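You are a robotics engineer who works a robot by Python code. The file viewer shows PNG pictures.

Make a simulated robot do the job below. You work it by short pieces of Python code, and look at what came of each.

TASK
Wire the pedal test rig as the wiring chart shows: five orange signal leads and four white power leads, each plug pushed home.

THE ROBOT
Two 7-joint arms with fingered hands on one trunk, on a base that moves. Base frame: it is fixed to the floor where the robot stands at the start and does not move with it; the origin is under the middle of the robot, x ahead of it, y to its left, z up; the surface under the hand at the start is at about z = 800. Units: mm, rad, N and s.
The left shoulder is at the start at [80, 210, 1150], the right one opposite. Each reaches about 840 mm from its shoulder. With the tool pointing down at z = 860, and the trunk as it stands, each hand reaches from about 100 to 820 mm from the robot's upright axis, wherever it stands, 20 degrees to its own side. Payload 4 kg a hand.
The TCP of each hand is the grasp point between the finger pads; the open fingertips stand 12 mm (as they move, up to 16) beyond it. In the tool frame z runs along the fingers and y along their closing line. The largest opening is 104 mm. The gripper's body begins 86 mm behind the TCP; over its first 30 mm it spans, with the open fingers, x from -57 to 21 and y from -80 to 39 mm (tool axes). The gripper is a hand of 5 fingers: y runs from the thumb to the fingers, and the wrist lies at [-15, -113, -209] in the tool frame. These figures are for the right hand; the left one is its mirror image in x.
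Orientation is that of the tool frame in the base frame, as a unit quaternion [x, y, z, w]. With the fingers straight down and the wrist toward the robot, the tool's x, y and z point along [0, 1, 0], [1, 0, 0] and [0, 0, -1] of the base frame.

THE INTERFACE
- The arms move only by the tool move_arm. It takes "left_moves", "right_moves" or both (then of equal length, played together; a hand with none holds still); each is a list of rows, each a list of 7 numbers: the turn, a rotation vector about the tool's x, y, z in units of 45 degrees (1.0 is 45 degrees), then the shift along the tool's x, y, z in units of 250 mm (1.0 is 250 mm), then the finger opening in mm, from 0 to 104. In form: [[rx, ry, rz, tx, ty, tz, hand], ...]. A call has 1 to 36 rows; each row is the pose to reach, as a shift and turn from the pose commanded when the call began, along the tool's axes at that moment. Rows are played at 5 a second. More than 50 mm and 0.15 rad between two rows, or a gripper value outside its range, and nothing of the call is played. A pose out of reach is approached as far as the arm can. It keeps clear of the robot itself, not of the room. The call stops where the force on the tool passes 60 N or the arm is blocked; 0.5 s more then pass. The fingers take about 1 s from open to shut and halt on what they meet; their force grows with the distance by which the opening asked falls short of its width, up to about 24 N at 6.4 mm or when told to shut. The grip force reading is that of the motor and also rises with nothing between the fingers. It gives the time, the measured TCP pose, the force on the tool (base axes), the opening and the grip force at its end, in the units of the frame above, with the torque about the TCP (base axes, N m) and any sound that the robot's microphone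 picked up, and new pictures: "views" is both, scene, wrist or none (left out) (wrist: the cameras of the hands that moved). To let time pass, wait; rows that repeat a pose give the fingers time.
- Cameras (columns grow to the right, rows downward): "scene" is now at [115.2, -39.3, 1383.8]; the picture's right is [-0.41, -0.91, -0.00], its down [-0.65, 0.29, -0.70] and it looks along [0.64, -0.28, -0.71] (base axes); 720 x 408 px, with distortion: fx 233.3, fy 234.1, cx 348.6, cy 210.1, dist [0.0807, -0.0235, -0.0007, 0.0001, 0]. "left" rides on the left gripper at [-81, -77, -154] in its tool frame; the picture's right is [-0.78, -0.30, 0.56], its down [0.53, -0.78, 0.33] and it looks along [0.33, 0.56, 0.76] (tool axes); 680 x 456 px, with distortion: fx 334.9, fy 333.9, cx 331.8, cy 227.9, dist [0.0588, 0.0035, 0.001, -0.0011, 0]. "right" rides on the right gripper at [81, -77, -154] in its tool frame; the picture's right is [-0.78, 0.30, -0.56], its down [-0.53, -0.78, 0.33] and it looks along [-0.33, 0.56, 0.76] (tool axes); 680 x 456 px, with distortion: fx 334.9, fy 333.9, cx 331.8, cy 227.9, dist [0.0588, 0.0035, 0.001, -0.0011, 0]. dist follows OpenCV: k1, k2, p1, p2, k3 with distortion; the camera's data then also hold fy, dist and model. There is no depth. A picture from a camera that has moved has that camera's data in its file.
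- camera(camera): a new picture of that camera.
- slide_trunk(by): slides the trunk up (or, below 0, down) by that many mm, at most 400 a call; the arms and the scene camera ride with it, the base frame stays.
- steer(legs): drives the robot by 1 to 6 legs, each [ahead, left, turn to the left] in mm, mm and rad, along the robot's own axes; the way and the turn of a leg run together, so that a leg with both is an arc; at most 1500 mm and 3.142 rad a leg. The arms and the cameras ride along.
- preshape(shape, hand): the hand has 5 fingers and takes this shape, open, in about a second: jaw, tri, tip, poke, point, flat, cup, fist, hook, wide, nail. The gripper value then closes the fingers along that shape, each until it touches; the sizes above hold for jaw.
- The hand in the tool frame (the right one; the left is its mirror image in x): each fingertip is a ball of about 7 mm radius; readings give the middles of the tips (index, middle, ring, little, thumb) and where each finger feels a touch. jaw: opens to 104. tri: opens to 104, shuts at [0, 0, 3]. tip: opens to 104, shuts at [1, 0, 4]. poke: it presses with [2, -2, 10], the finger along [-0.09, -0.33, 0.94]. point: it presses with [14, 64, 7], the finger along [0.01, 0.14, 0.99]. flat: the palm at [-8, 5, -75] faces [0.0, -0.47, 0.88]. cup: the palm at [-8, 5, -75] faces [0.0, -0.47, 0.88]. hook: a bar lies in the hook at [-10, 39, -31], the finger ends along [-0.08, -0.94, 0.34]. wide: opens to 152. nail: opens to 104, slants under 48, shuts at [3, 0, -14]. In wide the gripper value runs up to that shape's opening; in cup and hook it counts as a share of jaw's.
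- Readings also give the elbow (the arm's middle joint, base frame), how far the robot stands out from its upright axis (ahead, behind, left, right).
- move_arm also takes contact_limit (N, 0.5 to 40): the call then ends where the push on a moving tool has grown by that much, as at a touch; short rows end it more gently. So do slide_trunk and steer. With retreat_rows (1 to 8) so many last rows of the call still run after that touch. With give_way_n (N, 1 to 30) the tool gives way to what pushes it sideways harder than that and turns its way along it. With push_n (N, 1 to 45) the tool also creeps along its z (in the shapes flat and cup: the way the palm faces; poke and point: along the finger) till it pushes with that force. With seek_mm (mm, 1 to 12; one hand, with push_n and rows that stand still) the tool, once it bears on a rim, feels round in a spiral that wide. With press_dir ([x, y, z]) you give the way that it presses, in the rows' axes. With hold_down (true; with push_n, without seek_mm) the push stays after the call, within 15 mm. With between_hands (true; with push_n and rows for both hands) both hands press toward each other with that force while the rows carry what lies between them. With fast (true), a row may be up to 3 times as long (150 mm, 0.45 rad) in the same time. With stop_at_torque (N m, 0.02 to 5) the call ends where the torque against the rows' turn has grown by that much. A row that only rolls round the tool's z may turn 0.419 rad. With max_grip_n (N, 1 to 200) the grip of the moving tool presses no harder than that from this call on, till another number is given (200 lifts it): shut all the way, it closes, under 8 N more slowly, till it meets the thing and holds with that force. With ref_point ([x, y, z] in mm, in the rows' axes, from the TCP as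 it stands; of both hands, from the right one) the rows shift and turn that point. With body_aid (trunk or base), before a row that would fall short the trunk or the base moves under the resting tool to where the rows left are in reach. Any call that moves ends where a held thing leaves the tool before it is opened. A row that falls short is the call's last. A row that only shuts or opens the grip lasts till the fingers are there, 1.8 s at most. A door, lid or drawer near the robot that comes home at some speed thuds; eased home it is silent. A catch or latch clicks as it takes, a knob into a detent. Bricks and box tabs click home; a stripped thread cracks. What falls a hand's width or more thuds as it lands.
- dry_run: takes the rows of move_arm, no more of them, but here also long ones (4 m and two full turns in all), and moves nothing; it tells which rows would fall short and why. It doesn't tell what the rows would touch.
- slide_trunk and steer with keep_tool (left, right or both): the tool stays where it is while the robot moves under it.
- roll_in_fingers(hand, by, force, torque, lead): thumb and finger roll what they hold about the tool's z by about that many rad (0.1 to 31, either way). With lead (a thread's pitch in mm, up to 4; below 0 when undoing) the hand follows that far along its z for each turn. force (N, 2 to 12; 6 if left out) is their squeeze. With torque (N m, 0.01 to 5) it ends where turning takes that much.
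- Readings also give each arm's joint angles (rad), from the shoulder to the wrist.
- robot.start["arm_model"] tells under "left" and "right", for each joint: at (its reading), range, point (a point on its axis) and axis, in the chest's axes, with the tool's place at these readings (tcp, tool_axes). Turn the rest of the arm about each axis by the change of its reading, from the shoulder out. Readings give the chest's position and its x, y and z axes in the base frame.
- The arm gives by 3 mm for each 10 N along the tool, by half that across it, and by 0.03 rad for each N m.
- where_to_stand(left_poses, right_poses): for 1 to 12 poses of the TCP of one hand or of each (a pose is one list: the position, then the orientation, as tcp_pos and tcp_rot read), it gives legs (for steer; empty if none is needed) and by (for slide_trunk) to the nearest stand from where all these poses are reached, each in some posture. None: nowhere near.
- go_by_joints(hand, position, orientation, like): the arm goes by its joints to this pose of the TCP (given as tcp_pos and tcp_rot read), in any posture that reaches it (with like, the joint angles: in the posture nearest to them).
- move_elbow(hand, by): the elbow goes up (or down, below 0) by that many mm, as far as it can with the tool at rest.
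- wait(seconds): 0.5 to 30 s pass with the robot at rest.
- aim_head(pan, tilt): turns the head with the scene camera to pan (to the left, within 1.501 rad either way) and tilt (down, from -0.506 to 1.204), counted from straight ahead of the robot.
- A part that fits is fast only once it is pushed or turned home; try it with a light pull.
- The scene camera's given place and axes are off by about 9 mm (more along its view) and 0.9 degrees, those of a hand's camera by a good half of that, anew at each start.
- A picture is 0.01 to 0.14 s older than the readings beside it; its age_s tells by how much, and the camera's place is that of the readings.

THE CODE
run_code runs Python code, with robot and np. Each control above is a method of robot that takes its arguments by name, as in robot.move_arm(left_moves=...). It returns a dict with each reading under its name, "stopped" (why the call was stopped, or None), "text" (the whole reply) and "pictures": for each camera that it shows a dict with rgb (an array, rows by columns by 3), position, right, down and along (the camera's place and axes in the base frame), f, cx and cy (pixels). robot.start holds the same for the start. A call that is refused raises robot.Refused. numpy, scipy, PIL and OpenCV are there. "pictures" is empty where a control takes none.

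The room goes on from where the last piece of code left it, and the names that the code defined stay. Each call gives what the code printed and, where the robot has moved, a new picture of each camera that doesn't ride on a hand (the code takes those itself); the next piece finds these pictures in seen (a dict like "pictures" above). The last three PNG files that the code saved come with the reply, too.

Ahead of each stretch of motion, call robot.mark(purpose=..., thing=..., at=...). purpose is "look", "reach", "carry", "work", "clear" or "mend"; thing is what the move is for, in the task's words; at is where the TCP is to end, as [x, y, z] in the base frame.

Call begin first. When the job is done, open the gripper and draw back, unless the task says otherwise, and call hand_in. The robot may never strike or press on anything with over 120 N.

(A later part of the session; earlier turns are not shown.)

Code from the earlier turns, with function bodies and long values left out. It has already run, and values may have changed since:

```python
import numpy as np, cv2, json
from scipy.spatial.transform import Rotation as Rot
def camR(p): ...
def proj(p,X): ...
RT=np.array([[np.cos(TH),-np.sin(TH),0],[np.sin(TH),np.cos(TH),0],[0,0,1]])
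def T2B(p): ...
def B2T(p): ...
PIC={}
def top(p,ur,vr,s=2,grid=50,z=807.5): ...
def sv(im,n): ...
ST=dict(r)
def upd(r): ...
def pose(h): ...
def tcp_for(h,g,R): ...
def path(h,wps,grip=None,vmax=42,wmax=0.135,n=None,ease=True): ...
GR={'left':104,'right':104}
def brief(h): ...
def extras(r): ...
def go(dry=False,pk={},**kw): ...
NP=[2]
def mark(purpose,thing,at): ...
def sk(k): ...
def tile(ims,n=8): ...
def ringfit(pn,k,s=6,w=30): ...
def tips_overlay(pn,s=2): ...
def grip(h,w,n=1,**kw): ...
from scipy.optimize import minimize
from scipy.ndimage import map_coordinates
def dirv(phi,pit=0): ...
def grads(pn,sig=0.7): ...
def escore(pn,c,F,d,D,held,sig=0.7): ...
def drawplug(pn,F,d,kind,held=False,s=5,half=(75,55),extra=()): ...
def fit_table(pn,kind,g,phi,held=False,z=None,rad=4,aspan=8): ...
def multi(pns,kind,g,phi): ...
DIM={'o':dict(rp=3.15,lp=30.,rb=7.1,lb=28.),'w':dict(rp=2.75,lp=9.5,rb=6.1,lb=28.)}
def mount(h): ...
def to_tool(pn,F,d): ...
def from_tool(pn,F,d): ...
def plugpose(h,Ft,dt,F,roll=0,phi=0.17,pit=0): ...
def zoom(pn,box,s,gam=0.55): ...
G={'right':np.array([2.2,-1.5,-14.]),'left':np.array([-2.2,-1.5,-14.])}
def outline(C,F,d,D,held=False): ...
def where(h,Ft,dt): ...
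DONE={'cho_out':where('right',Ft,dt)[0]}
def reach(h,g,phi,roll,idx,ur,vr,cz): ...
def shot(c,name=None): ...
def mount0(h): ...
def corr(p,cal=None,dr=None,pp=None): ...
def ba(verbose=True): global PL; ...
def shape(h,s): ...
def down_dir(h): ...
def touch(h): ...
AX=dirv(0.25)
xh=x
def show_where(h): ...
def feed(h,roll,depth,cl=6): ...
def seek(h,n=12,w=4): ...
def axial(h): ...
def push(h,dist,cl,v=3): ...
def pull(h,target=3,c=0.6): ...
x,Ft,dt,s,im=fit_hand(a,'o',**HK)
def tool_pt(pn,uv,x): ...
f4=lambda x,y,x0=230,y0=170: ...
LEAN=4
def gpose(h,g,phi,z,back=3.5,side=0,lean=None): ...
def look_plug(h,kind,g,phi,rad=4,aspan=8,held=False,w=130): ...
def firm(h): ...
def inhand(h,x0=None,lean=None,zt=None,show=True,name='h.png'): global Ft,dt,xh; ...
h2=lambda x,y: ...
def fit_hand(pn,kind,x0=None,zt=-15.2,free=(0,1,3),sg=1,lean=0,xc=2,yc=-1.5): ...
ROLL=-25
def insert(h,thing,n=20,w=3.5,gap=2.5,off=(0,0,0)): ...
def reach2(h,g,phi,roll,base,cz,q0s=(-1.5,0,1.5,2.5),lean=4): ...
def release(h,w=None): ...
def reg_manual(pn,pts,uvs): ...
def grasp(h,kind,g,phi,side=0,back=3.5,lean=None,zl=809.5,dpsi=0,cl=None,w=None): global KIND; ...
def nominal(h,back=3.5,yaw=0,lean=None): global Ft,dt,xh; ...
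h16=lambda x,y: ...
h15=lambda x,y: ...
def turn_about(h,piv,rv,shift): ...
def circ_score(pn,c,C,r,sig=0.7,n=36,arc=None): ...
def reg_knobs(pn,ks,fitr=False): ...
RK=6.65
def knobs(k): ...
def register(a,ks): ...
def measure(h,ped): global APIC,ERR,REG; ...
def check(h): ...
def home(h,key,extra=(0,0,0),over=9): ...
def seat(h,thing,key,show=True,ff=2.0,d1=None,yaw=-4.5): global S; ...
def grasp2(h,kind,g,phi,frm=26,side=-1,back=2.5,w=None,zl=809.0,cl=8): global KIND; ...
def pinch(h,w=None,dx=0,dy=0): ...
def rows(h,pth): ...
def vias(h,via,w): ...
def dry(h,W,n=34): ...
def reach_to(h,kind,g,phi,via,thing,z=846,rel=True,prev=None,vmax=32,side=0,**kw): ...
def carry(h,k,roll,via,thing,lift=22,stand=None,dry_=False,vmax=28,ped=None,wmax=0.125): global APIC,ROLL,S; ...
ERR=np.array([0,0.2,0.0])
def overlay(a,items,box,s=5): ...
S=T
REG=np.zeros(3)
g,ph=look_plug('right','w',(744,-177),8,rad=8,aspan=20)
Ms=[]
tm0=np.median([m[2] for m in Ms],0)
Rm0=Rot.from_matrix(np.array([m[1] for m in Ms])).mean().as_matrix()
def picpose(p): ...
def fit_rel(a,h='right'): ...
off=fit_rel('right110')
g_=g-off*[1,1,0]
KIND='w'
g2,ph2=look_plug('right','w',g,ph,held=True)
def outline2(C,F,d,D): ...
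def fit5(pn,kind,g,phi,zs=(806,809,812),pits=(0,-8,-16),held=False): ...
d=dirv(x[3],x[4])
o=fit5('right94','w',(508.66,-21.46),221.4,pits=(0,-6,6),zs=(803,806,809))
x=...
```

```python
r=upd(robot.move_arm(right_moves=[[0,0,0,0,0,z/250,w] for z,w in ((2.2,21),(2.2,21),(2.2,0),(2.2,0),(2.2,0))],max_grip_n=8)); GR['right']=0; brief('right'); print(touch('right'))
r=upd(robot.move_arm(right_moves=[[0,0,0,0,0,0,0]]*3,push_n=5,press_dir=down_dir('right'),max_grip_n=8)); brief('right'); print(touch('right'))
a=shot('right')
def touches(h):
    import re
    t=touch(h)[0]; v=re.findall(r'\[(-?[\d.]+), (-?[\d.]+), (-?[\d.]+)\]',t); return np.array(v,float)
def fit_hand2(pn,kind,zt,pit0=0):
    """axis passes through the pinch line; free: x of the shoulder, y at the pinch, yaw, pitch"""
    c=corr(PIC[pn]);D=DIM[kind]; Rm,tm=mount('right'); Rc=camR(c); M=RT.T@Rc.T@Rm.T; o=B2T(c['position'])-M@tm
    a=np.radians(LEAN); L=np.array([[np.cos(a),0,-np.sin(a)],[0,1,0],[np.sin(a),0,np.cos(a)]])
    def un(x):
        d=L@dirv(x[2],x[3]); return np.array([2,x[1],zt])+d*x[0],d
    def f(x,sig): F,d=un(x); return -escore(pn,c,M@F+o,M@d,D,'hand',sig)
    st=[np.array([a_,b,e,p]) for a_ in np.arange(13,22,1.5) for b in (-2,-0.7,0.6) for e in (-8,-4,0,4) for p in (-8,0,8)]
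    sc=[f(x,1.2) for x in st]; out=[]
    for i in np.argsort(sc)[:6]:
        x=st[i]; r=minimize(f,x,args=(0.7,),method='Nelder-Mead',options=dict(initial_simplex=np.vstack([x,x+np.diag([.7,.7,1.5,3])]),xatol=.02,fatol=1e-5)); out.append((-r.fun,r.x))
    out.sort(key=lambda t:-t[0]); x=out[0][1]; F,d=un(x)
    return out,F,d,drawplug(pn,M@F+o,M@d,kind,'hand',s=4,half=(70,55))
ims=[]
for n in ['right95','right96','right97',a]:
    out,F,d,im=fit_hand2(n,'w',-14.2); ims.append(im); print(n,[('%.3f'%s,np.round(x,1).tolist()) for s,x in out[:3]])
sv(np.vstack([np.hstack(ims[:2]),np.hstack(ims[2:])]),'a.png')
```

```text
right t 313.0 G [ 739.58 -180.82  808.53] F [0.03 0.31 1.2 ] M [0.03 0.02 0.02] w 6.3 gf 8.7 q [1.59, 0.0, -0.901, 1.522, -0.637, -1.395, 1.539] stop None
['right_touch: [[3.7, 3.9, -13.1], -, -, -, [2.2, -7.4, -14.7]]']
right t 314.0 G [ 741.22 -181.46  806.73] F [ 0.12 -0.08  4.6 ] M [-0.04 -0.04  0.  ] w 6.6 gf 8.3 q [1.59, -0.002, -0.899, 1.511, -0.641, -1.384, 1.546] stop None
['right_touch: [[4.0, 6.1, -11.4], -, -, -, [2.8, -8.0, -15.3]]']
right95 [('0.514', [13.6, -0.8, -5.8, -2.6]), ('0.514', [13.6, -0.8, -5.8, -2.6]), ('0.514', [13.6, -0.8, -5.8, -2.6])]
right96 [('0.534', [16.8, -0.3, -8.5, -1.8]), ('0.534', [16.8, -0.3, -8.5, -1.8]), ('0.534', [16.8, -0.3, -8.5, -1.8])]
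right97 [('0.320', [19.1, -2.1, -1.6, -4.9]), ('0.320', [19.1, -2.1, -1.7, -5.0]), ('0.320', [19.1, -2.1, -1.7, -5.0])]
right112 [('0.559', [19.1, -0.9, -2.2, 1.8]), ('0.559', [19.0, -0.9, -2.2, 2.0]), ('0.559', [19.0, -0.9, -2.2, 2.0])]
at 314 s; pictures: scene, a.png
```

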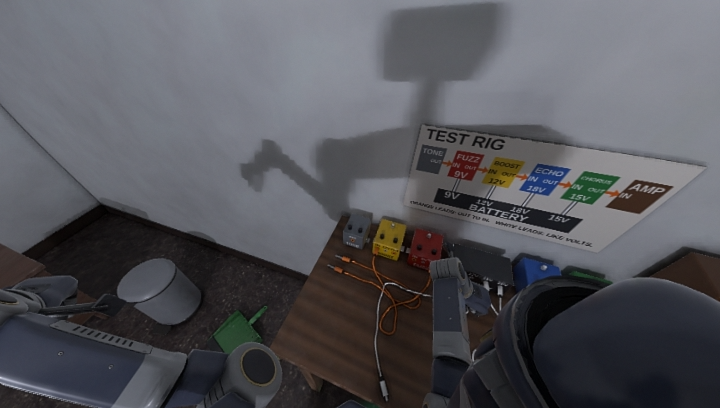

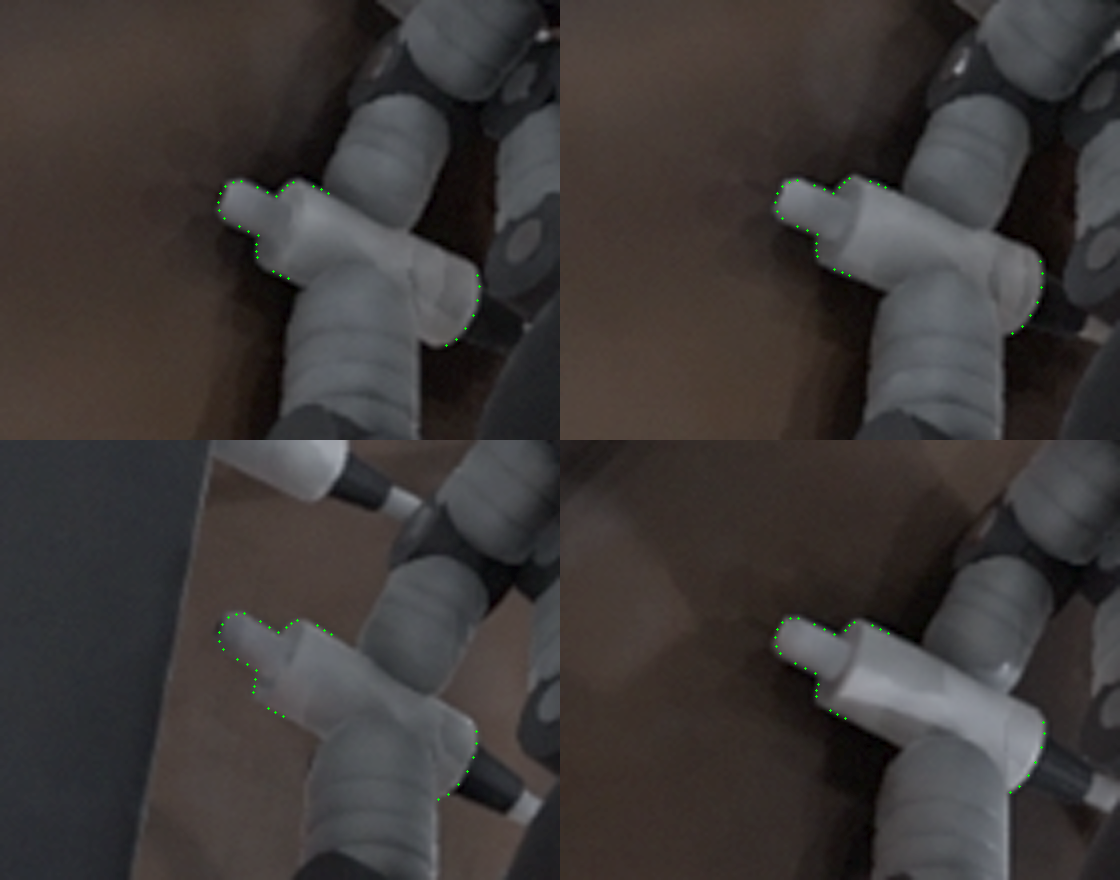

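```python
def inhand2(h='right',wp=0.6):
    """in-hand pose from a picture and the touches"""
    global Ft,dt,xh
    a=shot(h); t=touches(h); zt=t[:,2].mean() if len(t)==2 else -13.5
    z0=-13.4 if KIND=='w' else -14.2
    zt=0.6*zt+0.4*z0-0.6
    out,F,d,im=fit_hand2(a,KIND,zt); x=out[0][1]; pit=(x[3]+2.2)*wp
    # refit with that pitch
    x5,Ft,dt,s,im=fit_hand(a,KIND,[x[0],0,x[0]*np.sin(np.radians(pit)),x[2],pit],zt=zt,lean=LEAN,xc=2,yc=-1.5)
    xh=x5; tp=np.array(ST[h+'_fingertips'])[[0,4]]
    print(a,'free',np.round(x,1),'used',x5,'zt %.1f score %.2f'%(zt,s),'tip yaw %.1f'%np.degrees(-np.arctan2(tp[0,0]-tp[1,0],tp[0,1]-tp[1,1])),'y at pinch %.1f, touch %.1f'%(-1.5+x5[1]-x5[0]*np.tan(np.radians(x5[3])),t[:,1].mean()))
    return a,im
def measure(h,ped):
    global APIC,ERR,REG
    a,im=inhand2(h); show_where(h); APIC=a
    REG=register(a,ped) if ped else np.zeros(3)
    F,d=from_tool(a,Ft,dt); Fr=where(h,Ft,dt)[0]
    ERR=REG-(F-Fr)      # where the socket is, in terms of the present pose reading, less the map
    print('   camera-reading',F-Fr,'ERR',ERR)
    big=zoom(a,(0,0,680,456),1.6,0.7); c=corr(PIC[a]); t=np.linspace(0,6.28,24)
    for k in ped or []:
        for K in knobs(k):
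            for q in proj(c,T2B(K+REG+RK*np.c_[np.cos(t),np.sin(t),0*t])):
                if abs(q[0])<2000: cv2.circle(big,(int((q[0]+.5)*1.6),int((q[1]+.5)*1.6)),1,(0,255,0),-1)
    pad=np.zeros((big.shape[0],im.shape[1],3),np.uint8); pad[:im.shape[0]]=im
    sv(np.hstack([big,pad]),'r.png'); return True
r=upd(robot.move_arm(right_moves=[[0,0,0,0,0,0,0]]*2,push_n=5,press_dir=down_dir('right'),max_grip_n=200)); brief('right'); print(touch('right'))
a,im=inhand2()
ok=carry('right','bat12',-12,[],"white power lead, plug for Battery 12V",lift=20,vmax=12,ped=['echo_v'],wmax=0.07)
a=APIC; F,dd=from_tool(a,Ft,dt); off=F-where('right',Ft,dt)[0]
sv(overlay(a,[(sk('bat15')+off,AX,'w',(0,255,0)),(sk('bat18')+off,AX,'w',(0,255,0)),(sk('echo_v')+off,AX,'w',(0,255,0)),(F,dd,'w',(255,0,255))],(280,70,460,330),5),'a.png')
```

```text
right t 314.7 G [ 741.17 -181.68  806.43] F [ 1.15 -0.57  3.4 ] M [-0.   -0.03 -0.02] w 6.3 gf 24.5 q [1.59, -0.002, -0.899, 1.511, -0.641, -1.384, 1.548] stop None
['right_touch: [[4.4, 4.7, -13.0], -, -, -, [1.5, -7.3, -15.5]]']
right113 free [19.  -0.3 -5.7  2.2] used [18.9  -0.62  0.87 -5.53  2.63] zt -14.5 score 0.55 tip yaw -3.2 y at pinch -0.3, touch -1.3
10 rows to play
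6 rows: every row is in reach
right fingertips at the last pose, as now bent (base frame): [[734.0, -359.0, 842.0], [722.0, -336.0, 882.0], [707.0, -327.0, 885.0], [695.0, -322.0, 890.0], [738.0, -339.0, 840.0]]
right t 317.2 G [ 758.73 -187.33  841.47] F [ 0.11 -0.49  0.4 ] M [ 0.02 -0.04  0.01] w 5.6 gf 23.9 q [1.312, 0.257, -0.948, 1.356, -0.613, -1.785, 2.019] stop None
   >> right_touch: [[4.6, 4.7, -13.4], -, -, -, [2.0, -6.6, -15.0]] | right joints allow a turn about the tool's z of: [1.571, -5.585]
right114 free [19.3 -0.9 -6.5  0.4] used [19.2  -1.43  0.52 -6.08  1.54] zt -14.5 score 0.36 tip yaw -4.2 y at pinch -0.9, touch -0.9
   F-S [-25.52   0.63  -0.52] yaw 1.2 pitch 0.8
   reg [0.36 1.12 0.89] score 0.25 1 knobs
   camera-reading [ 0.99 -1.    0.04] ERR [-0.63  2.12  0.85]
at 317 s; pictures: scene, r.png, a.png
```

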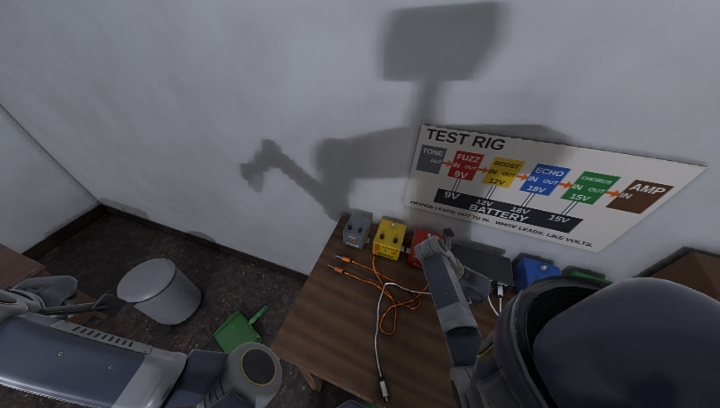

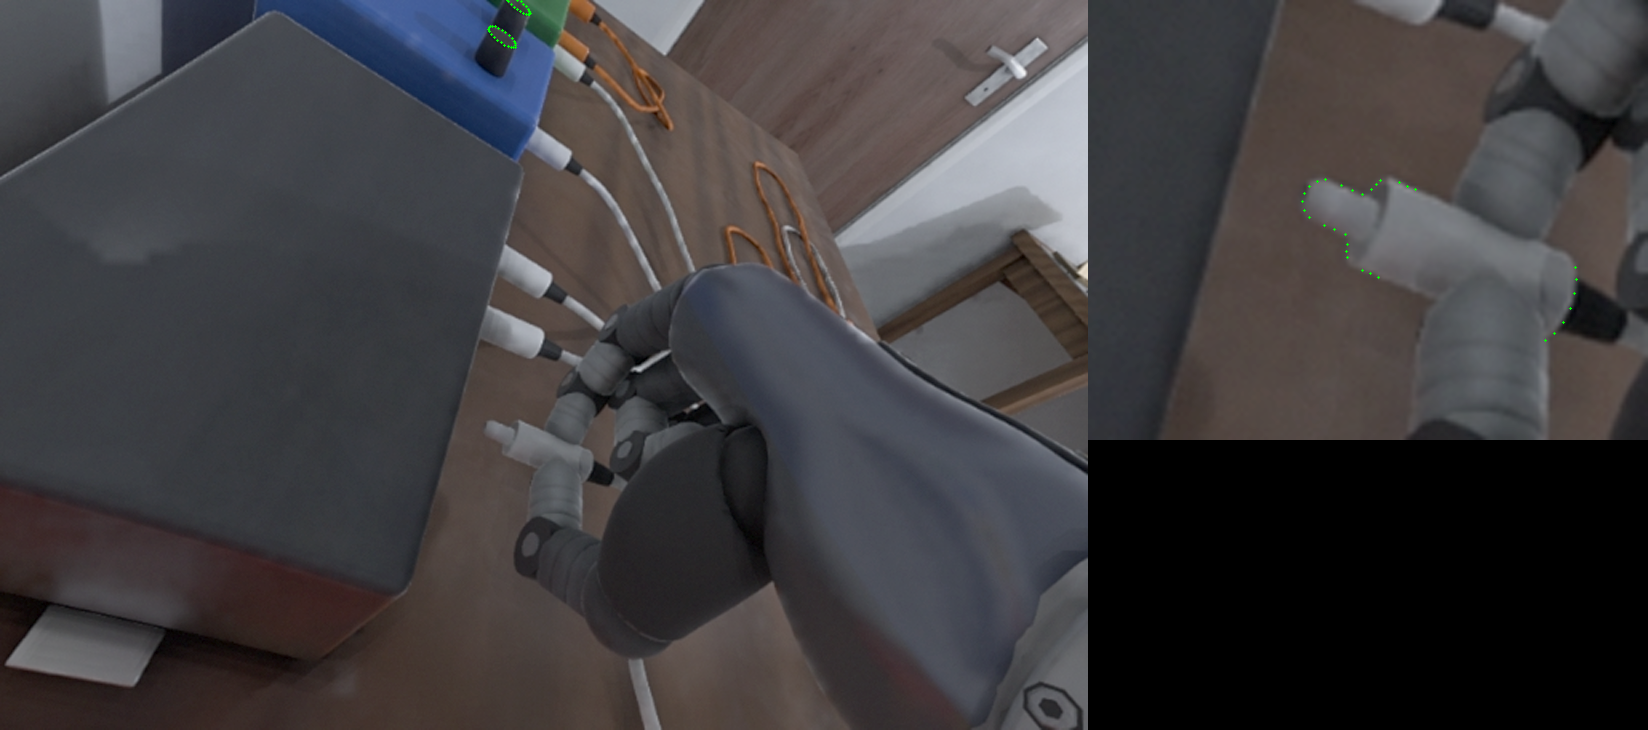

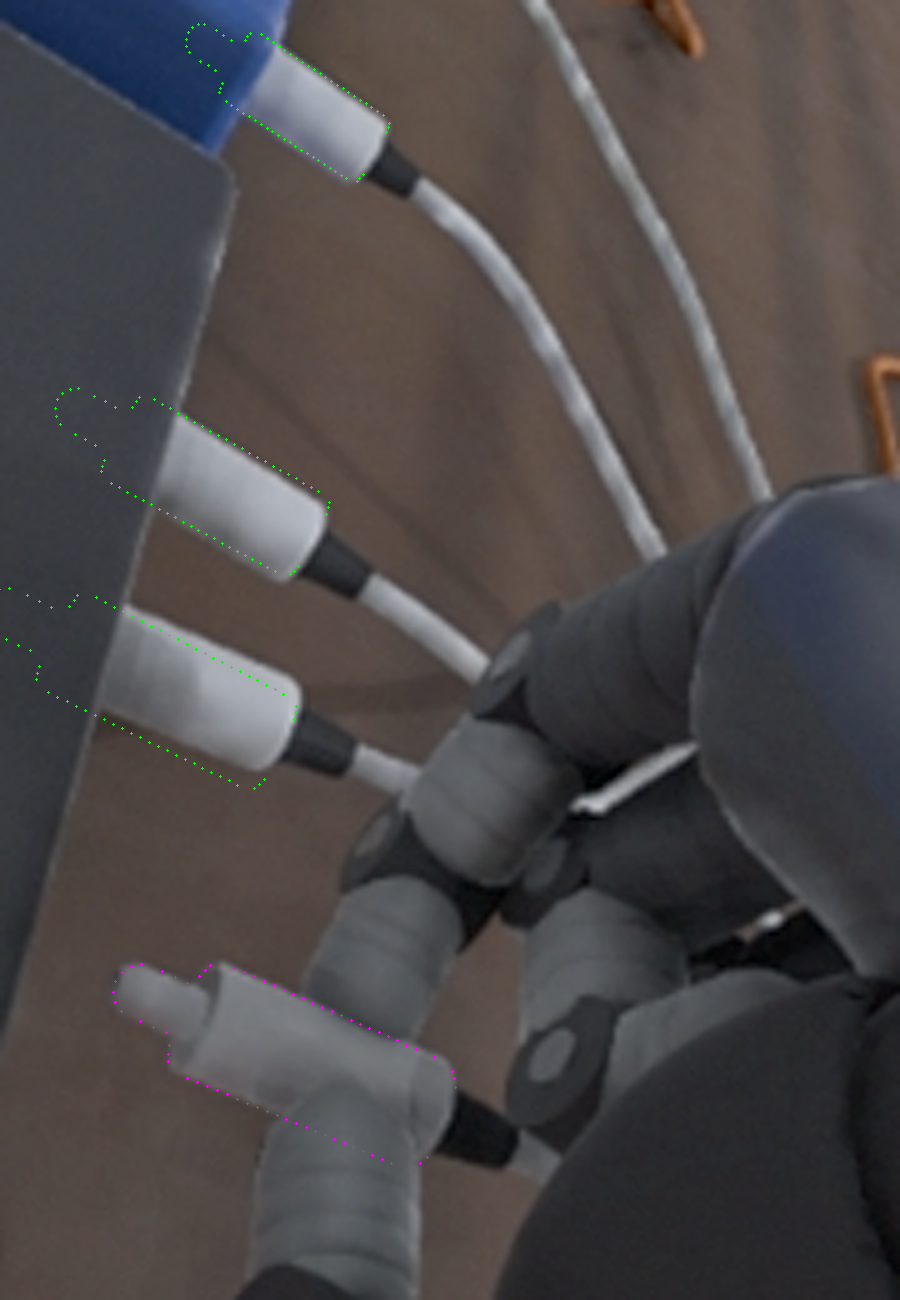

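```python
def feed2(h,thing,cl=7,d1=None,gap=3.5):
    global S
    lp=DIM[KIND]['lp']; T=S+ERR; mark("work",thing,plugpose(h,Ft,dt,S,ROLL)[0]); S=T
    d1=d1 or (3.0 if KIND=='w' else 13)
    r=go(**{h:[plugpose(h,Ft,dt,T-AX*(lp+gap),ROLL)+(0,)]},pk=dict(vmax=5)); show_where(h)
    p,R=pose(h); print('   tip',p+R@(Ft+dt*lp)-T)
    r=go(**{h:[plugpose(h,Ft,dt,T-AX*(lp+1.5),ROLL)+(0,),plugpose(h,Ft,dt,T-AX*d1,ROLL)+(0,)]},pk=dict(vmax=3.5),contact_limit=cl)
    e=show_where(h); depth=lp+e[0]+0.15*axial(h); print('   depth %.1f'%depth); return depth,r
ERR=np.array([0,1.2,0.5])
depth,r=feed2('right',"white power lead, plug into Battery 12V")
a=shot('right'); F,dd=from_tool(a,Ft,dt); off=F-where('right',Ft,dt)[0]
sv(overlay(a,[(sk('bat15')+off+ERR,AX,'w',(0,255,0)),(sk('bat18')+off+ERR,AX,'w',(0,255,0)),(S+off,AX,'w',(0,255,255))],(290,160,470,330),5),'a.png')
```

```text
right t 318.5 G [ 770.92 -185.58  842.13] F [-0.4   0.43 -0.2 ] M [ 0.04 -0.03  0.  ] w 5.6 gf 23.6 q [1.255, 0.318, -0.927, 1.3, -0.559, -1.812, 2.046] stop None
   >> right_touch: [[4.1, 4.9, -14.2], -, -, -, [2.9, -6.9, -15.1]] | right joints allow a turn about the tool's z of: [1.571, -5.411]
   F-S [-13.33   0.93  -0.51] yaw 0.4 pitch 0.3
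   tip [-3.83  1.   -0.46]
right t 319.8 G [ 778.72 -186.92  840.76] F [-5.75  0.09  0.5 ] M [ 0.   -0.11  0.  ] w 5.2 gf 23.8 q [1.223, 0.358, -0.906, 1.26, -0.518, -1.815, 2.054] stop None
   >> right_touch: [[4.1, 4.9, -13.2], -, -, -, [1.5, -6.5, -14.5]] | right joints allow a turn about the tool's z of: [1.396, -5.236]
   F-S [-5.53 -0.61 -2.07] yaw -0.2 pitch -0.2
   depth 3.1
at 320 s; pictures: scene, a.png
```

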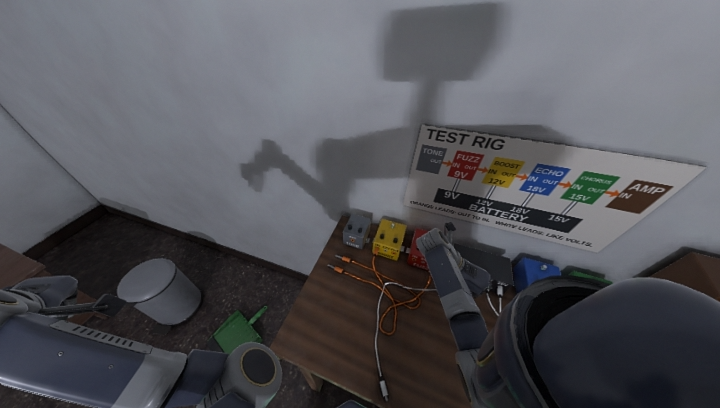

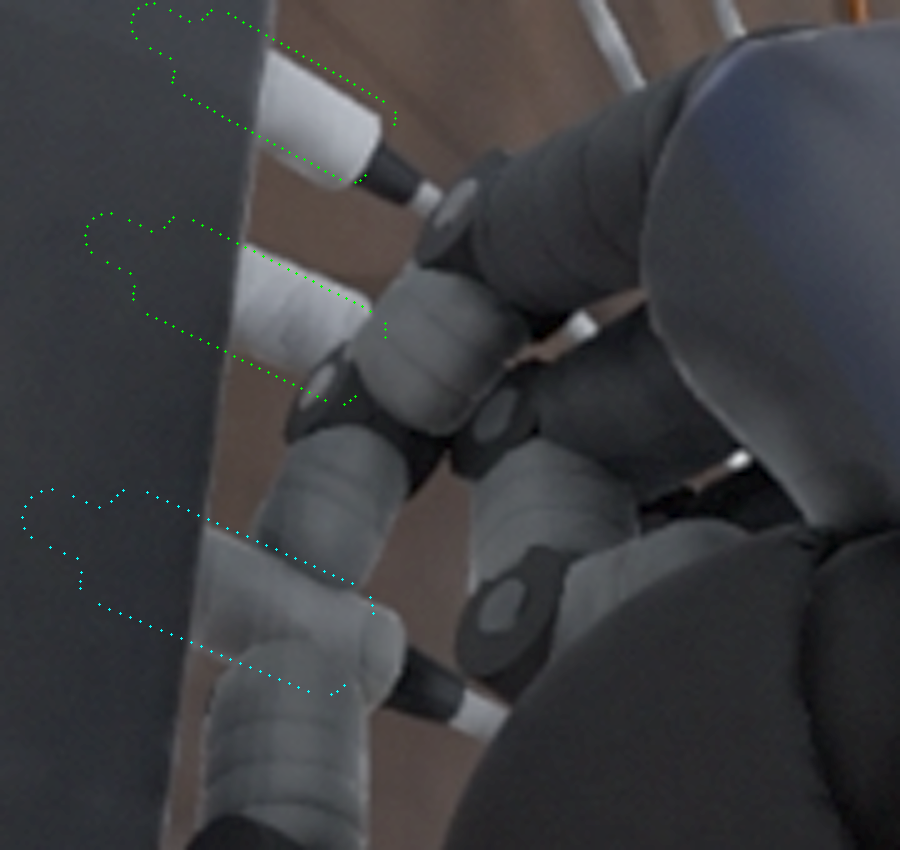

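```python
def fit_seated(pn,k,kind='w',rad=3):
    c=corr(PIC[pn]); D=DIM[kind]; C=B2T(c['position']); S0=sk(k); los=S0-AX*20-C; los/=np.linalg.norm(los)
    e2=np.cross(AX,los); e2/=np.linalg.norm(e2)
    if e2[2]>0: e2=-e2
    def sc(x,sig):
        F=S0+AX*x[0]+e2*x[1]; a,b=outline(C,F,AX,D,False); m=((a-F)@AX)<-14; a=a[m]; b=b[m]
        A=F-AX*28; v=A-C; vp=v-AX*(v@AX); vp/=np.linalg.norm(vp); n=np.cross(AX,vp); kk=1 if -(v@AX)<0 else -1
        q=np.array([A+D['rb']*(-vp*np.cos(t)+n*np.sin(t)) for t in np.linspace(-1.1,1.1,12)]); a=np.r_[a,q]; b=np.r_[b,q-AX]
        uv=proj(c,T2B(np.r_[a,b])); A=uv[:len(a)]; N=uv[len(a):]-A; N/=np.linalg.norm(N,axis=1,keepdims=True)+1e-9
        gx,gy=grads(pn,sig); s=0
        for ch in range(3): s=s+(map_coordinates(gx[...,ch],[A[:,1],A[:,0]],order=1)*N[:,0]+map_coordinates(gy[...,ch],[A[:,1],A[:,0]],order=1)*N[:,1])**2
        return -float(np.mean((s+1e-6)**0.3))
    st=[np.array([a,b]) for a in np.arange(-rad,rad+.1,1) for b in np.arange(-rad,rad+.1,1)]
    x=st[int(np.argmin([sc(x,1.0) for x in st]))]
    r=minimize(sc,x,args=(0.7,),method='Nelder-Mead',options=dict(initial_simplex=np.vstack([x,x+np.eye(2)*.5]),xatol=.02))
    return r.x,-r.fun,e2,los
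for n in ['right84','right97','right100','right102','right103','right108','right110','right114','right115']:
    x,s,e2,los=fit_seated(n,'bat18'); p=PIC[n]; st=p['st']; R=RT.T@Rot.from_quat(st['right_tcp_rot']).as_matrix()
    F,d=from_tool(n,G['right'],AX); off=F-(B2T(st['right_tcp_pos'])+R@G['right'])
    e3=np.cross(AX,e2); o=np.array([off[0]-los[0]*(off@e3)/(los@e3),off@e2])
    print(n,'fit',x,'s %.2f'%s,'off',off,'proj',o,'fit-proj',x-o,'F',B2T(st['right_ft_force']))
```

```text
right84 fit [ 0.74 -1.28] s 0.53 off [-0.18 -1.3   1.48] proj [-0.14 -1.92] fit-proj [0.88 0.64] F [0.15 0.24 0.2 ]
right97 fit [-1.21  1.49] s 0.50 off [0.23 1.52 0.42] proj [-0.19  0.58] fit-proj [-1.03  0.91] F [-0.13 -0.34 -0.3 ]
right100 fit [0.14 0.19] s 0.50 off [ 1.48 -0.4   0.25] proj [ 1.54 -0.43] fit-proj [-1.4   0.62] F [-3.67 -1.    0.3 ]
right102 fit [0.69 1.18] s 0.52 off [ 0.72 -1.55 -1.9 ] proj [1.35 0.68] fit-proj [-0.67  0.5 ] F [ 1.01 -0.4   0.  ]
right103 fit [1.23 1.08] s 0.51 off [ 1.04  0.23 -0.15] proj [1.01 0.25] fit-proj [0.22 0.83] F [-5.63 -1.42  1.7 ]
right108 fit [1.05 1.84] s 0.53 off [ 0.83 -0.71 -1.21] proj [1.14 0.6 ] fit-proj [-0.08  1.24] F [0.23 0.36 0.1 ]
right110 fit [1.62 0.06] s 0.54 off [ 0.52 -1.36  0.62] proj [ 0.73 -1.32] fit-proj [0.89 1.38] F [ 1.17  1.69 -0.8 ]
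right114 fit [0.98 0.18] s 0.56 off [ 0.99 -1.03 -0.  ] proj [ 1.18 -0.61] fit-proj [-0.19  0.78] F [ 0.11 -0.49  0.4 ]
right115 fit [0.05 0.62] s 0.53 off [-0.    0.61  2.23] proj [-0.61 -1.43] fit-proj [0.65 2.05] F [-5.75  0.09  0.5 ]
at 320 s; pictures: none, as the robot has not moved
```

```python
r=upd(robot.wait(seconds=0.5)); brief('right'); extras(r); e=show_where('right')
if abs(e[2])<1.5 and abs(e[1])<1.5:
    p,R,_=turn_about('right',G['right'],[0,0,-3],AX*(-e[0]+7.5+0.3*axial('right'))+[0,2.0,0.3])
    r=go(right=[(p,R,0)],pk=dict(vmax=3.5),contact_limit=13); show_where('right'); sn='snap' in r['text']; print(sn)
a=shot('right'); F,dd=from_tool(a,Ft,dt); off=F-where('right',Ft,dt)[0]
x,s,e2,los=fit_seated(a,'bat18'); o=AX*x[0]+e2*x[1]; print(x,s)
sv(overlay(a,[(sk('bat15')+o,AX,'w',(0,255,0)),(sk('bat18')+o,AX,'w',(0,255,0)),(sk('bat12')+o,AX,'w',(0,255,255))],(290,160,470,330),5),'a.png')
```

```text
right t 320.3 G [ 778.7  -186.82  840.86] F [-5.51  0.86  0.8 ] M [ 0.   -0.1   0.01] w 5.2 gf 24.4 q [1.223, 0.356, -0.906, 1.26, -0.518, -1.815, 2.054] stop None
   >> left_mean force: [-0.06, -0.01, 0.24] | right_mean force: [-4.87, 1.33, 0.84] | right_touch: [[3.9, 4.8, -14.2], -, -, -, [1.4, -6.5, -15.1]]
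   F-S [-5.55 -0.52 -1.97] yaw -0.2 pitch -0.2
[0.06 0.43] 0.5084713799168179
at 320 s; pictures: scene, a.png
```

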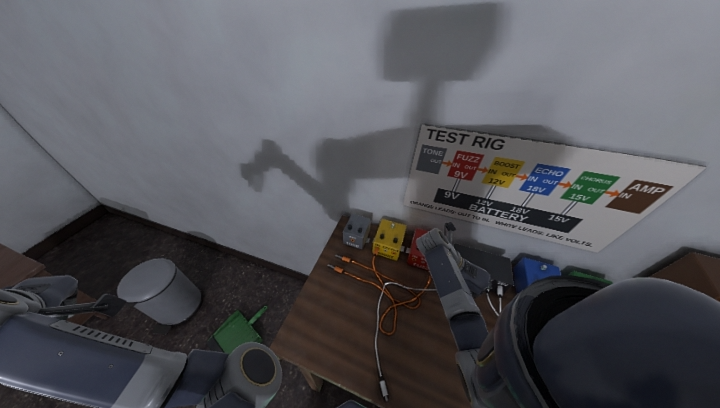

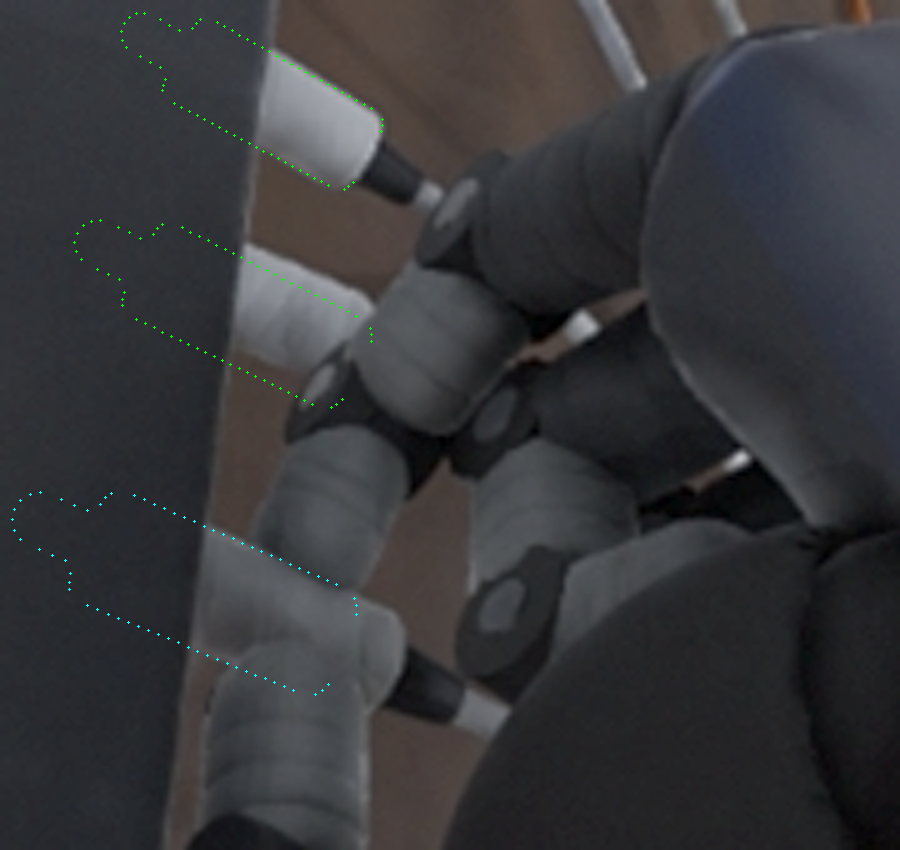

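```python
p,R,_=turn_about('right',G['right'],[0,0,-3],AX*11+[0,1.8,0.3])
r=go(right=[(p,R,0)],pk=dict(vmax=3.5),contact_limit=13); show_where('right'); sn='snap' in r['text']; print(sn)
if sn: check('right'); DONE['bat12']=1
def view_bat(k,ref='bat18',box=(290,130,470,330)):
    a=shot('right'); x,s,e2,los=fit_seated(a,ref); o=AX*x[0]+e2*x[1]; print(x,s)
    sv(overlay(a,[(sk(j)+o,AX,'w',(0,255,255) if j==k else (0,255,0)) for j in ['bat9','bat12','bat15','bat18'] if j==k or j in DONE or j in('bat15','bat18')],box,5),'a.png')
view_bat('bat12')
```

```text
right t 321.8 G [ 786.61 -186.59  842.76] F [-13.32  -2.27   1.2 ] M [-0.   -0.22  0.05] w 4.9 gf 24.1 q [1.155, 0.417, -0.867, 1.185, -0.459, -1.848, 2.105] stop None
   >> right_touch: [[3.4, 5.2, -13.2], -, -, -, [1.9, -5.5, -15.2]] | right joints allow a turn about the tool's z of: [1.222, -5.236] | heard: snap
   F-S [ 2.31 -1.27 -0.19] yaw -3.1 pitch -0.6
True
right t 323.0 G [ 784.68 -185.47  843.27] F [ 4.71 -1.44 -0.4 ] M [0.03 0.06 0.02] w 5.0 gf 23.9 q [1.178, 0.387, -0.874, 1.225, -0.487, -1.847, 2.093] stop None
   >> right_touch: [[4.0, 5.1, -14.0], -, -, -, [3.9, -6.9, -13.7]] | right joints allow a turn about the tool's z of: [1.396, -5.236]
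   F-S [0.39 0.01 0.33] yaw -2.6 pitch -0.5
   pull 4.7 N
[-0.01  0.93] 0.5175269953985728
at 323 s; pictures: scene, a.png
```

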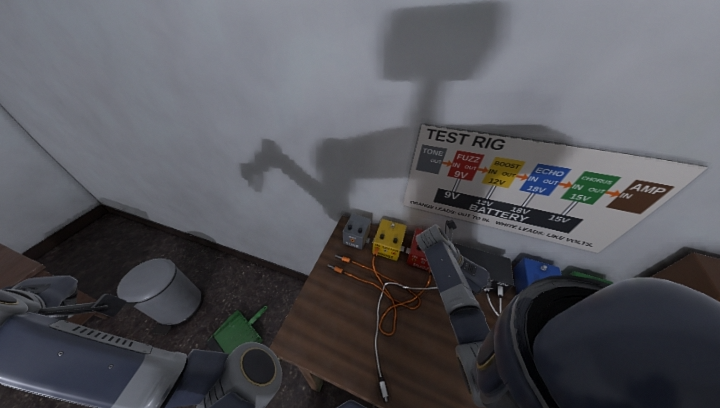

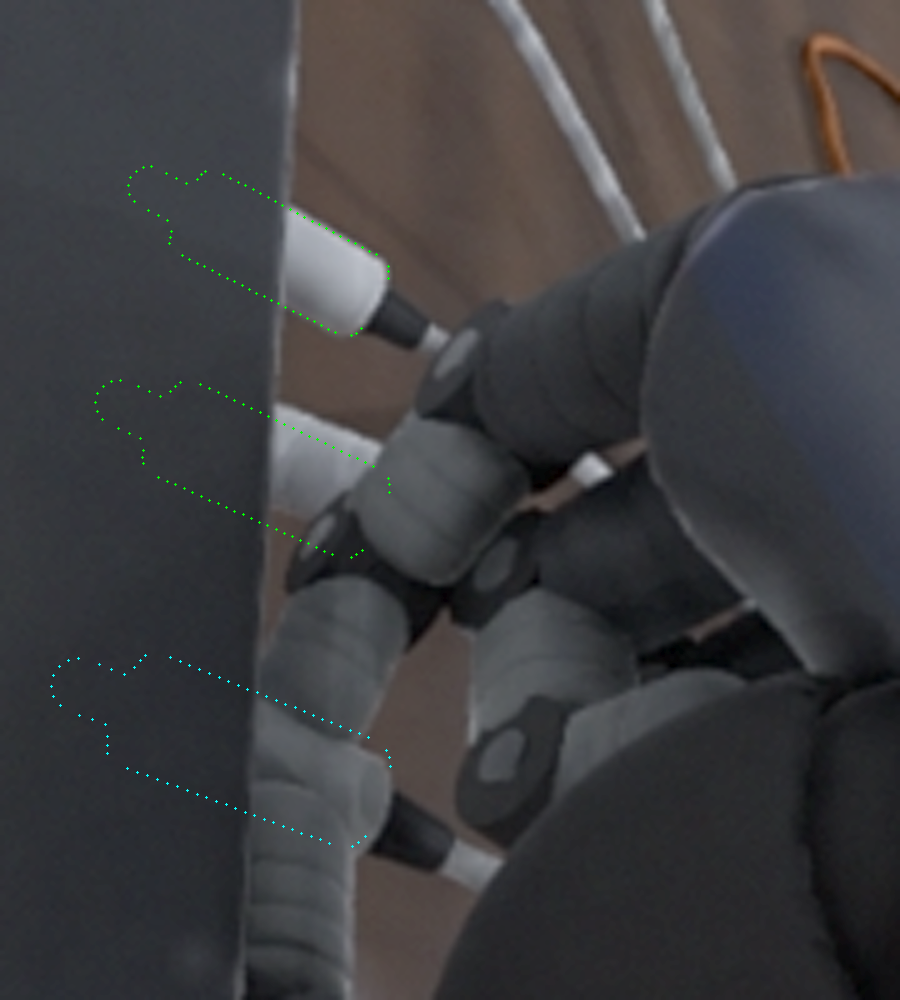

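```python
b=shot('scene')
sv(top(PIC[b],(330,900),(-300,320),2,50,z=806),'b.png')
g1,p1,s=fit_table(b,'w',(437,-3),205,rad=10,aspan=20); print(g1,p1,s)
p0,R0=pose('right'); up=(p0-R0[:,2]*22-AX*6,R0,20)
W=[up]+vias('right',[(680,-130,886,62,-4),(540,-45,880,140,0)],21)+[gpose('right',g1,p1,846)+(21,)]
print(len(path('right',W,vmax=32)))
dry('right',W+[gpose('right',g1,p1,806)+(21,)])
```

```text
[434.73  -1.87 806.  ] 212.91156483155206 0.606561886945688
32
32 rows: every row is in reach
right fingertips at the last pose, as now bent (base frame): [[422.0, -80.0, 803.0], [440.0, -84.0, 847.0], [456.0, -80.0, 853.0], [468.0, -77.0, 857.0], [429.0, -99.0, 805.0]]
at 323 s; pictures: scene, b.png
```

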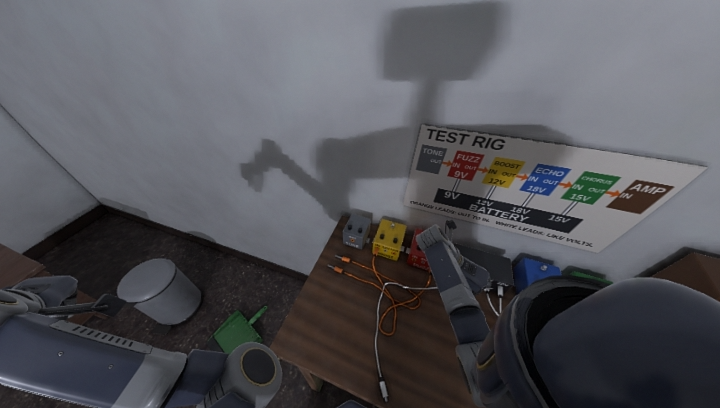

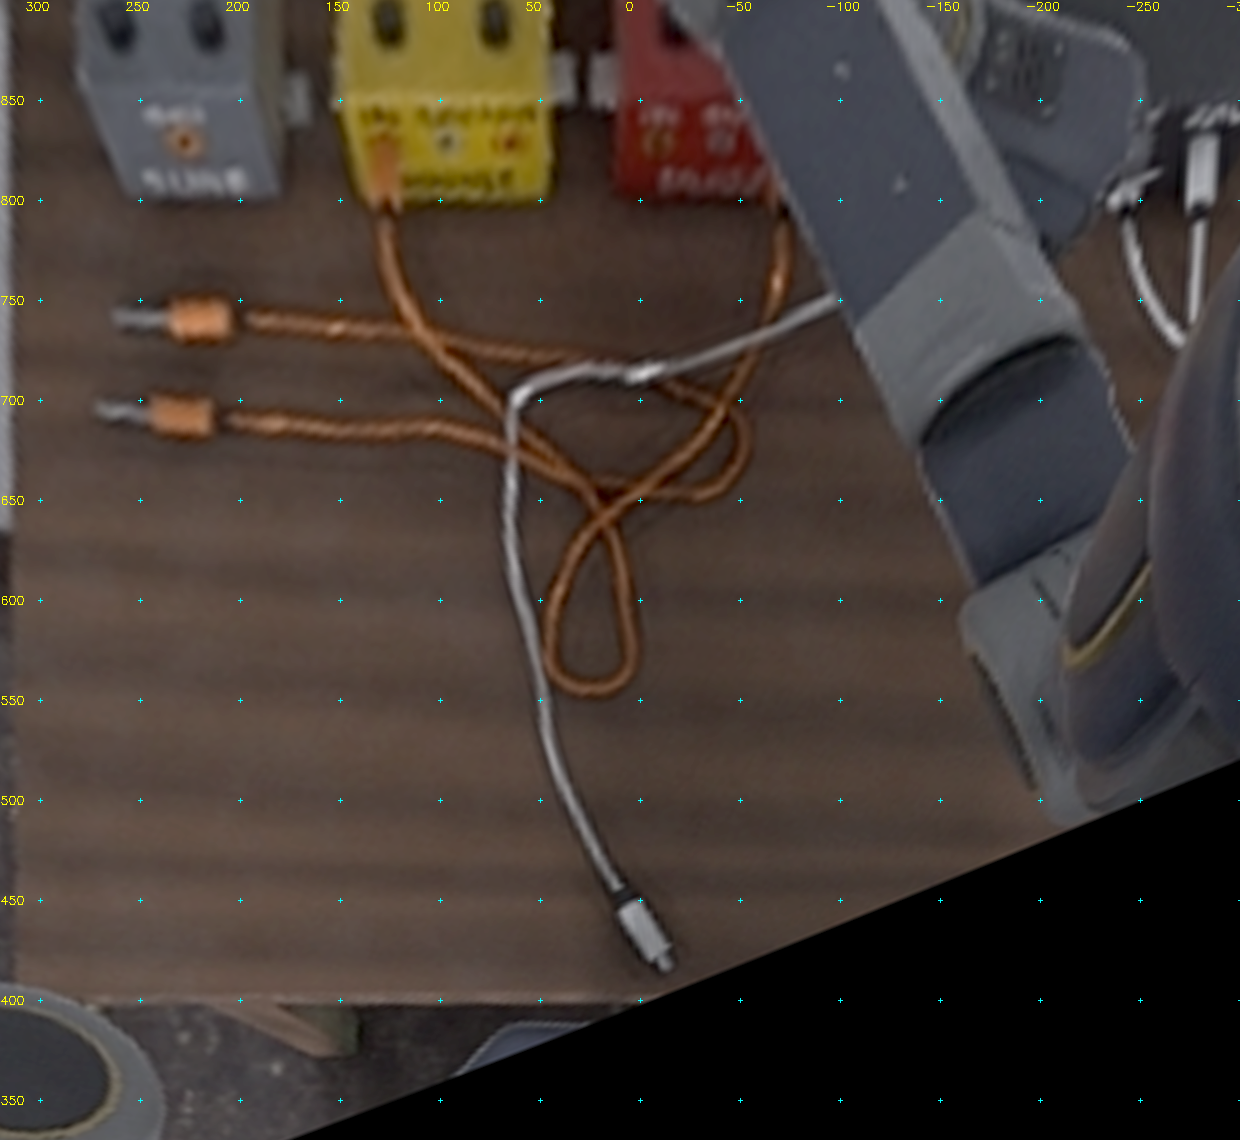

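```python
res=reach_to('right','w',(434,-3),213,[(680,-130,886,62,-4),(540,-45,880,140,0)],"white power lead (Boost 12V), second plug",z=844,prev="plug in Battery 12V")
if res:
    g,ph=res; off=fit_rel('right%d'%(NP[0]-1)); print(off)
b=shot('scene'); sv(zoom(b,(330,200,540,330),6,0.7),'b.png')
```

```text
32 rows: every row is in reach
right fingertips at the last pose, as now bent (base frame): [[421.0, -81.0, 803.0], [439.0, -85.0, 847.0], [455.0, -81.0, 853.0], [467.0, -77.0, 857.0], [428.0, -100.0, 805.0]]
right t 325.3 G [ 783.4  -184.21  842.56] F [ 0.31  0.48 -0.5 ] M [ 0.01  0.01 -0.01] w 19.0 gf 0.1 q [1.166, 0.4, -0.867, 1.213, -0.476, -1.855, 2.1] stop None
   >> left_mean force: [0.14, 0.09, -0.03] | right_mean force: [0.73, -0.44, -0.12] | right joints allow a turn about the tool's z of: [1.396, -5.236]
   tips [[3.4, 16.4, -13.1], [2.9, -16.5, -15.3]]
right t 333.6 G [434.11  -2.8  842.72] F [-0.49 -0.11  0.4 ] M [-0.02  0.01  0.  ] w 20.6 gf 0.0 q [-1.072, -0.967, 0.508, 2.019, 1.122, -0.831, -1.145] stop None
   >> right joints allow a turn about the tool's z of: [1.222, -1.92]
right119 plug [435.69  -1.99 806.  ] phi 212.5 score 0.52
[ 1.64 -0.61  1.45]
at 334 s; pictures: scene, a.png, b.png
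```

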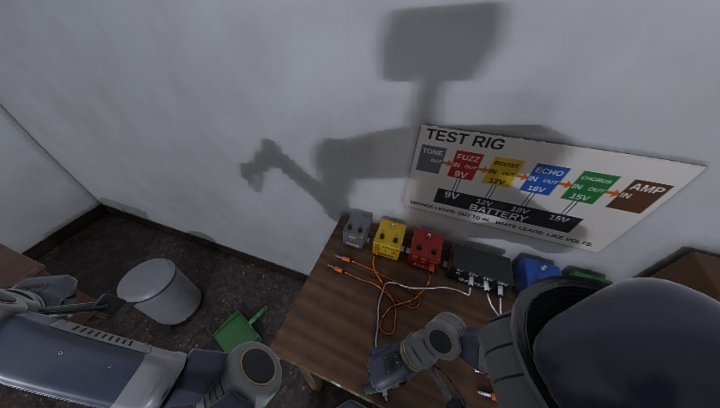

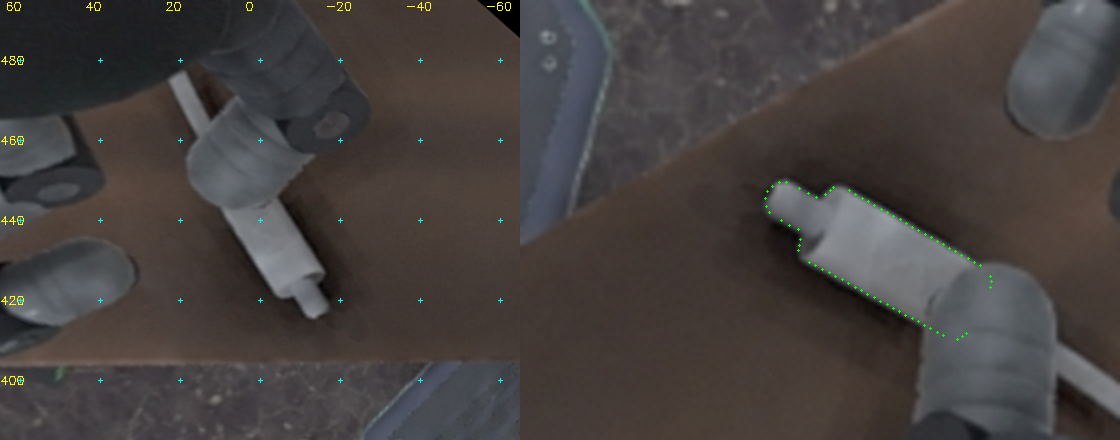

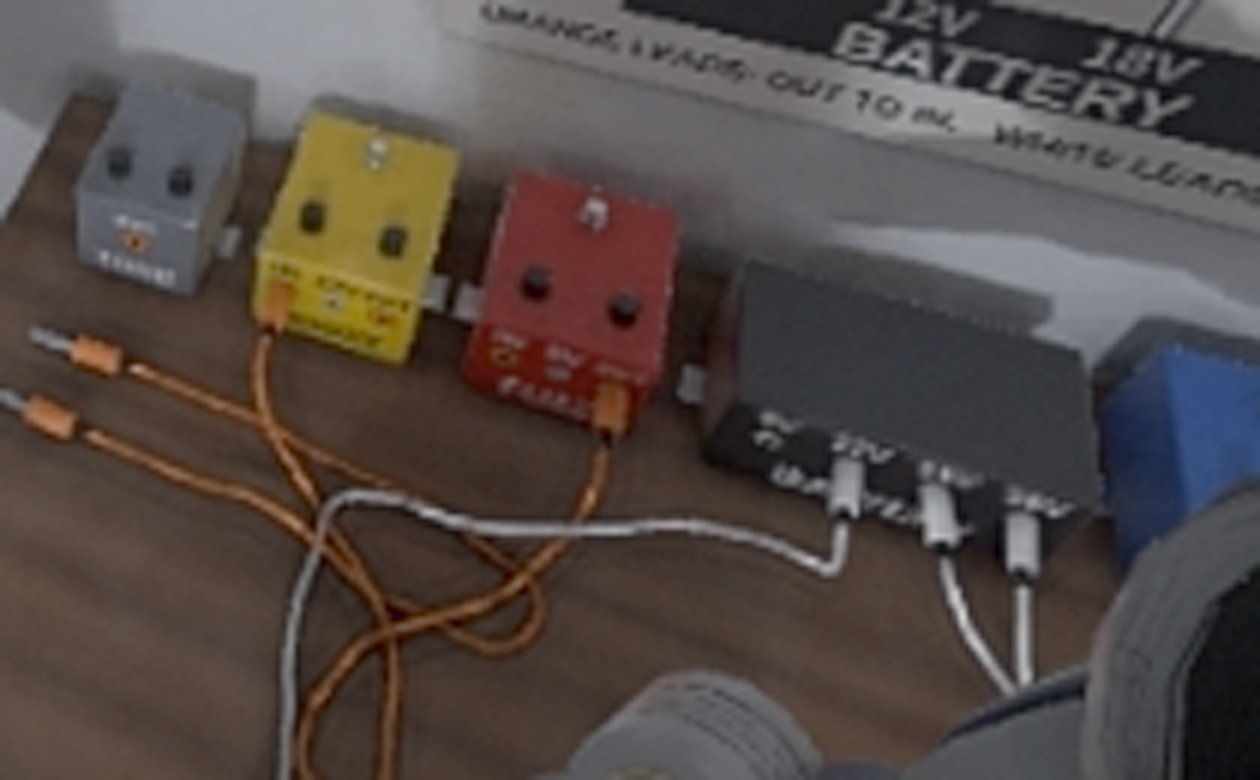

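```python
def look_plug(h,kind,g,phi,rad=4,aspan=8,held=False,w=130):
    a=shot(h); off=fit_rel(a,h)*[1,1,0]
    g,ph,s=fit_table(a,kind,np.array(g[:2])+off[:2],phi,rad=rad,aspan=aspan,held=held); print(a,'plug',g-off,'phi %.1f score %.2f'%(ph,s),'off',off)
    u0,v0=np.round(g[:2]/10)*10
    sv(np.hstack([top(PIC[a],(u0-55,u0+55),(v0-w/2,v0+w/2),4,20),drawplug(a,g+dirv(ph)*14,dirv(ph),kind,held,s=4)]),'a.png')
    return g-off,ph
g=g-off*[1,1,0]
ok=grasp('right','w',g,ph,side=0,back=2.3,cl=8)
print(ok)
if ok: firm('right')
a,im=inhand2(); sv(im,'h.png')
```

```text
right t 335.5 G [434.81   1.68 808.72] F [-0.08 -0.12 -0.2 ] M [-0.01 -0.01 -0.03] w 20.6 gf 0.0 q [-1.082, -0.904, 0.485, 1.892, 1.154, -0.78, -1.223] stop None
   >> right joints allow a turn about the tool's z of: [1.222, -2.094]
right t 338.3 G [434.55   1.49 805.51] F [-0.05 -0.73  1.9 ] M [ 0.04  0.02 -0.03] w 7.8 gf 7.9 q [-1.082, -0.899, 0.483, 1.883, 1.155, -0.777, -1.23] stop None
    ['right_touch: [[4.2, 5.1, -12.9], -, -, -, [3.2, -7.0, -13.6]]'] [[4.3, 9.0, -13.9], [3.0, -13.0, -15.3]]
True
right t 339.1 G [434.58   1.81 805.41] F [-0.07  0.8   3.8 ] M [ 0.02  0.06 -0.01] w 6.3 gf 23.9 q [-1.082, -0.899, 0.483, 1.881, 1.157, -0.775, -1.232] stop None
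    ['right_touch: [[4.1, 4.7, -12.7], -, -, -, [3.4, -6.4, -15.2]]'] [[4.0, 8.4, -14.2], [2.9, -11.7, -15.9]]
right121 free [17.2 -1.  -2.5 -2.6] used [16.91  0.15 -0.07 -2.37 -0.24] zt -14.3 score 0.53 tip yaw -3.1 y at pinch -0.7, touch -0.9
at 339 s; pictures: scene, h.png
```

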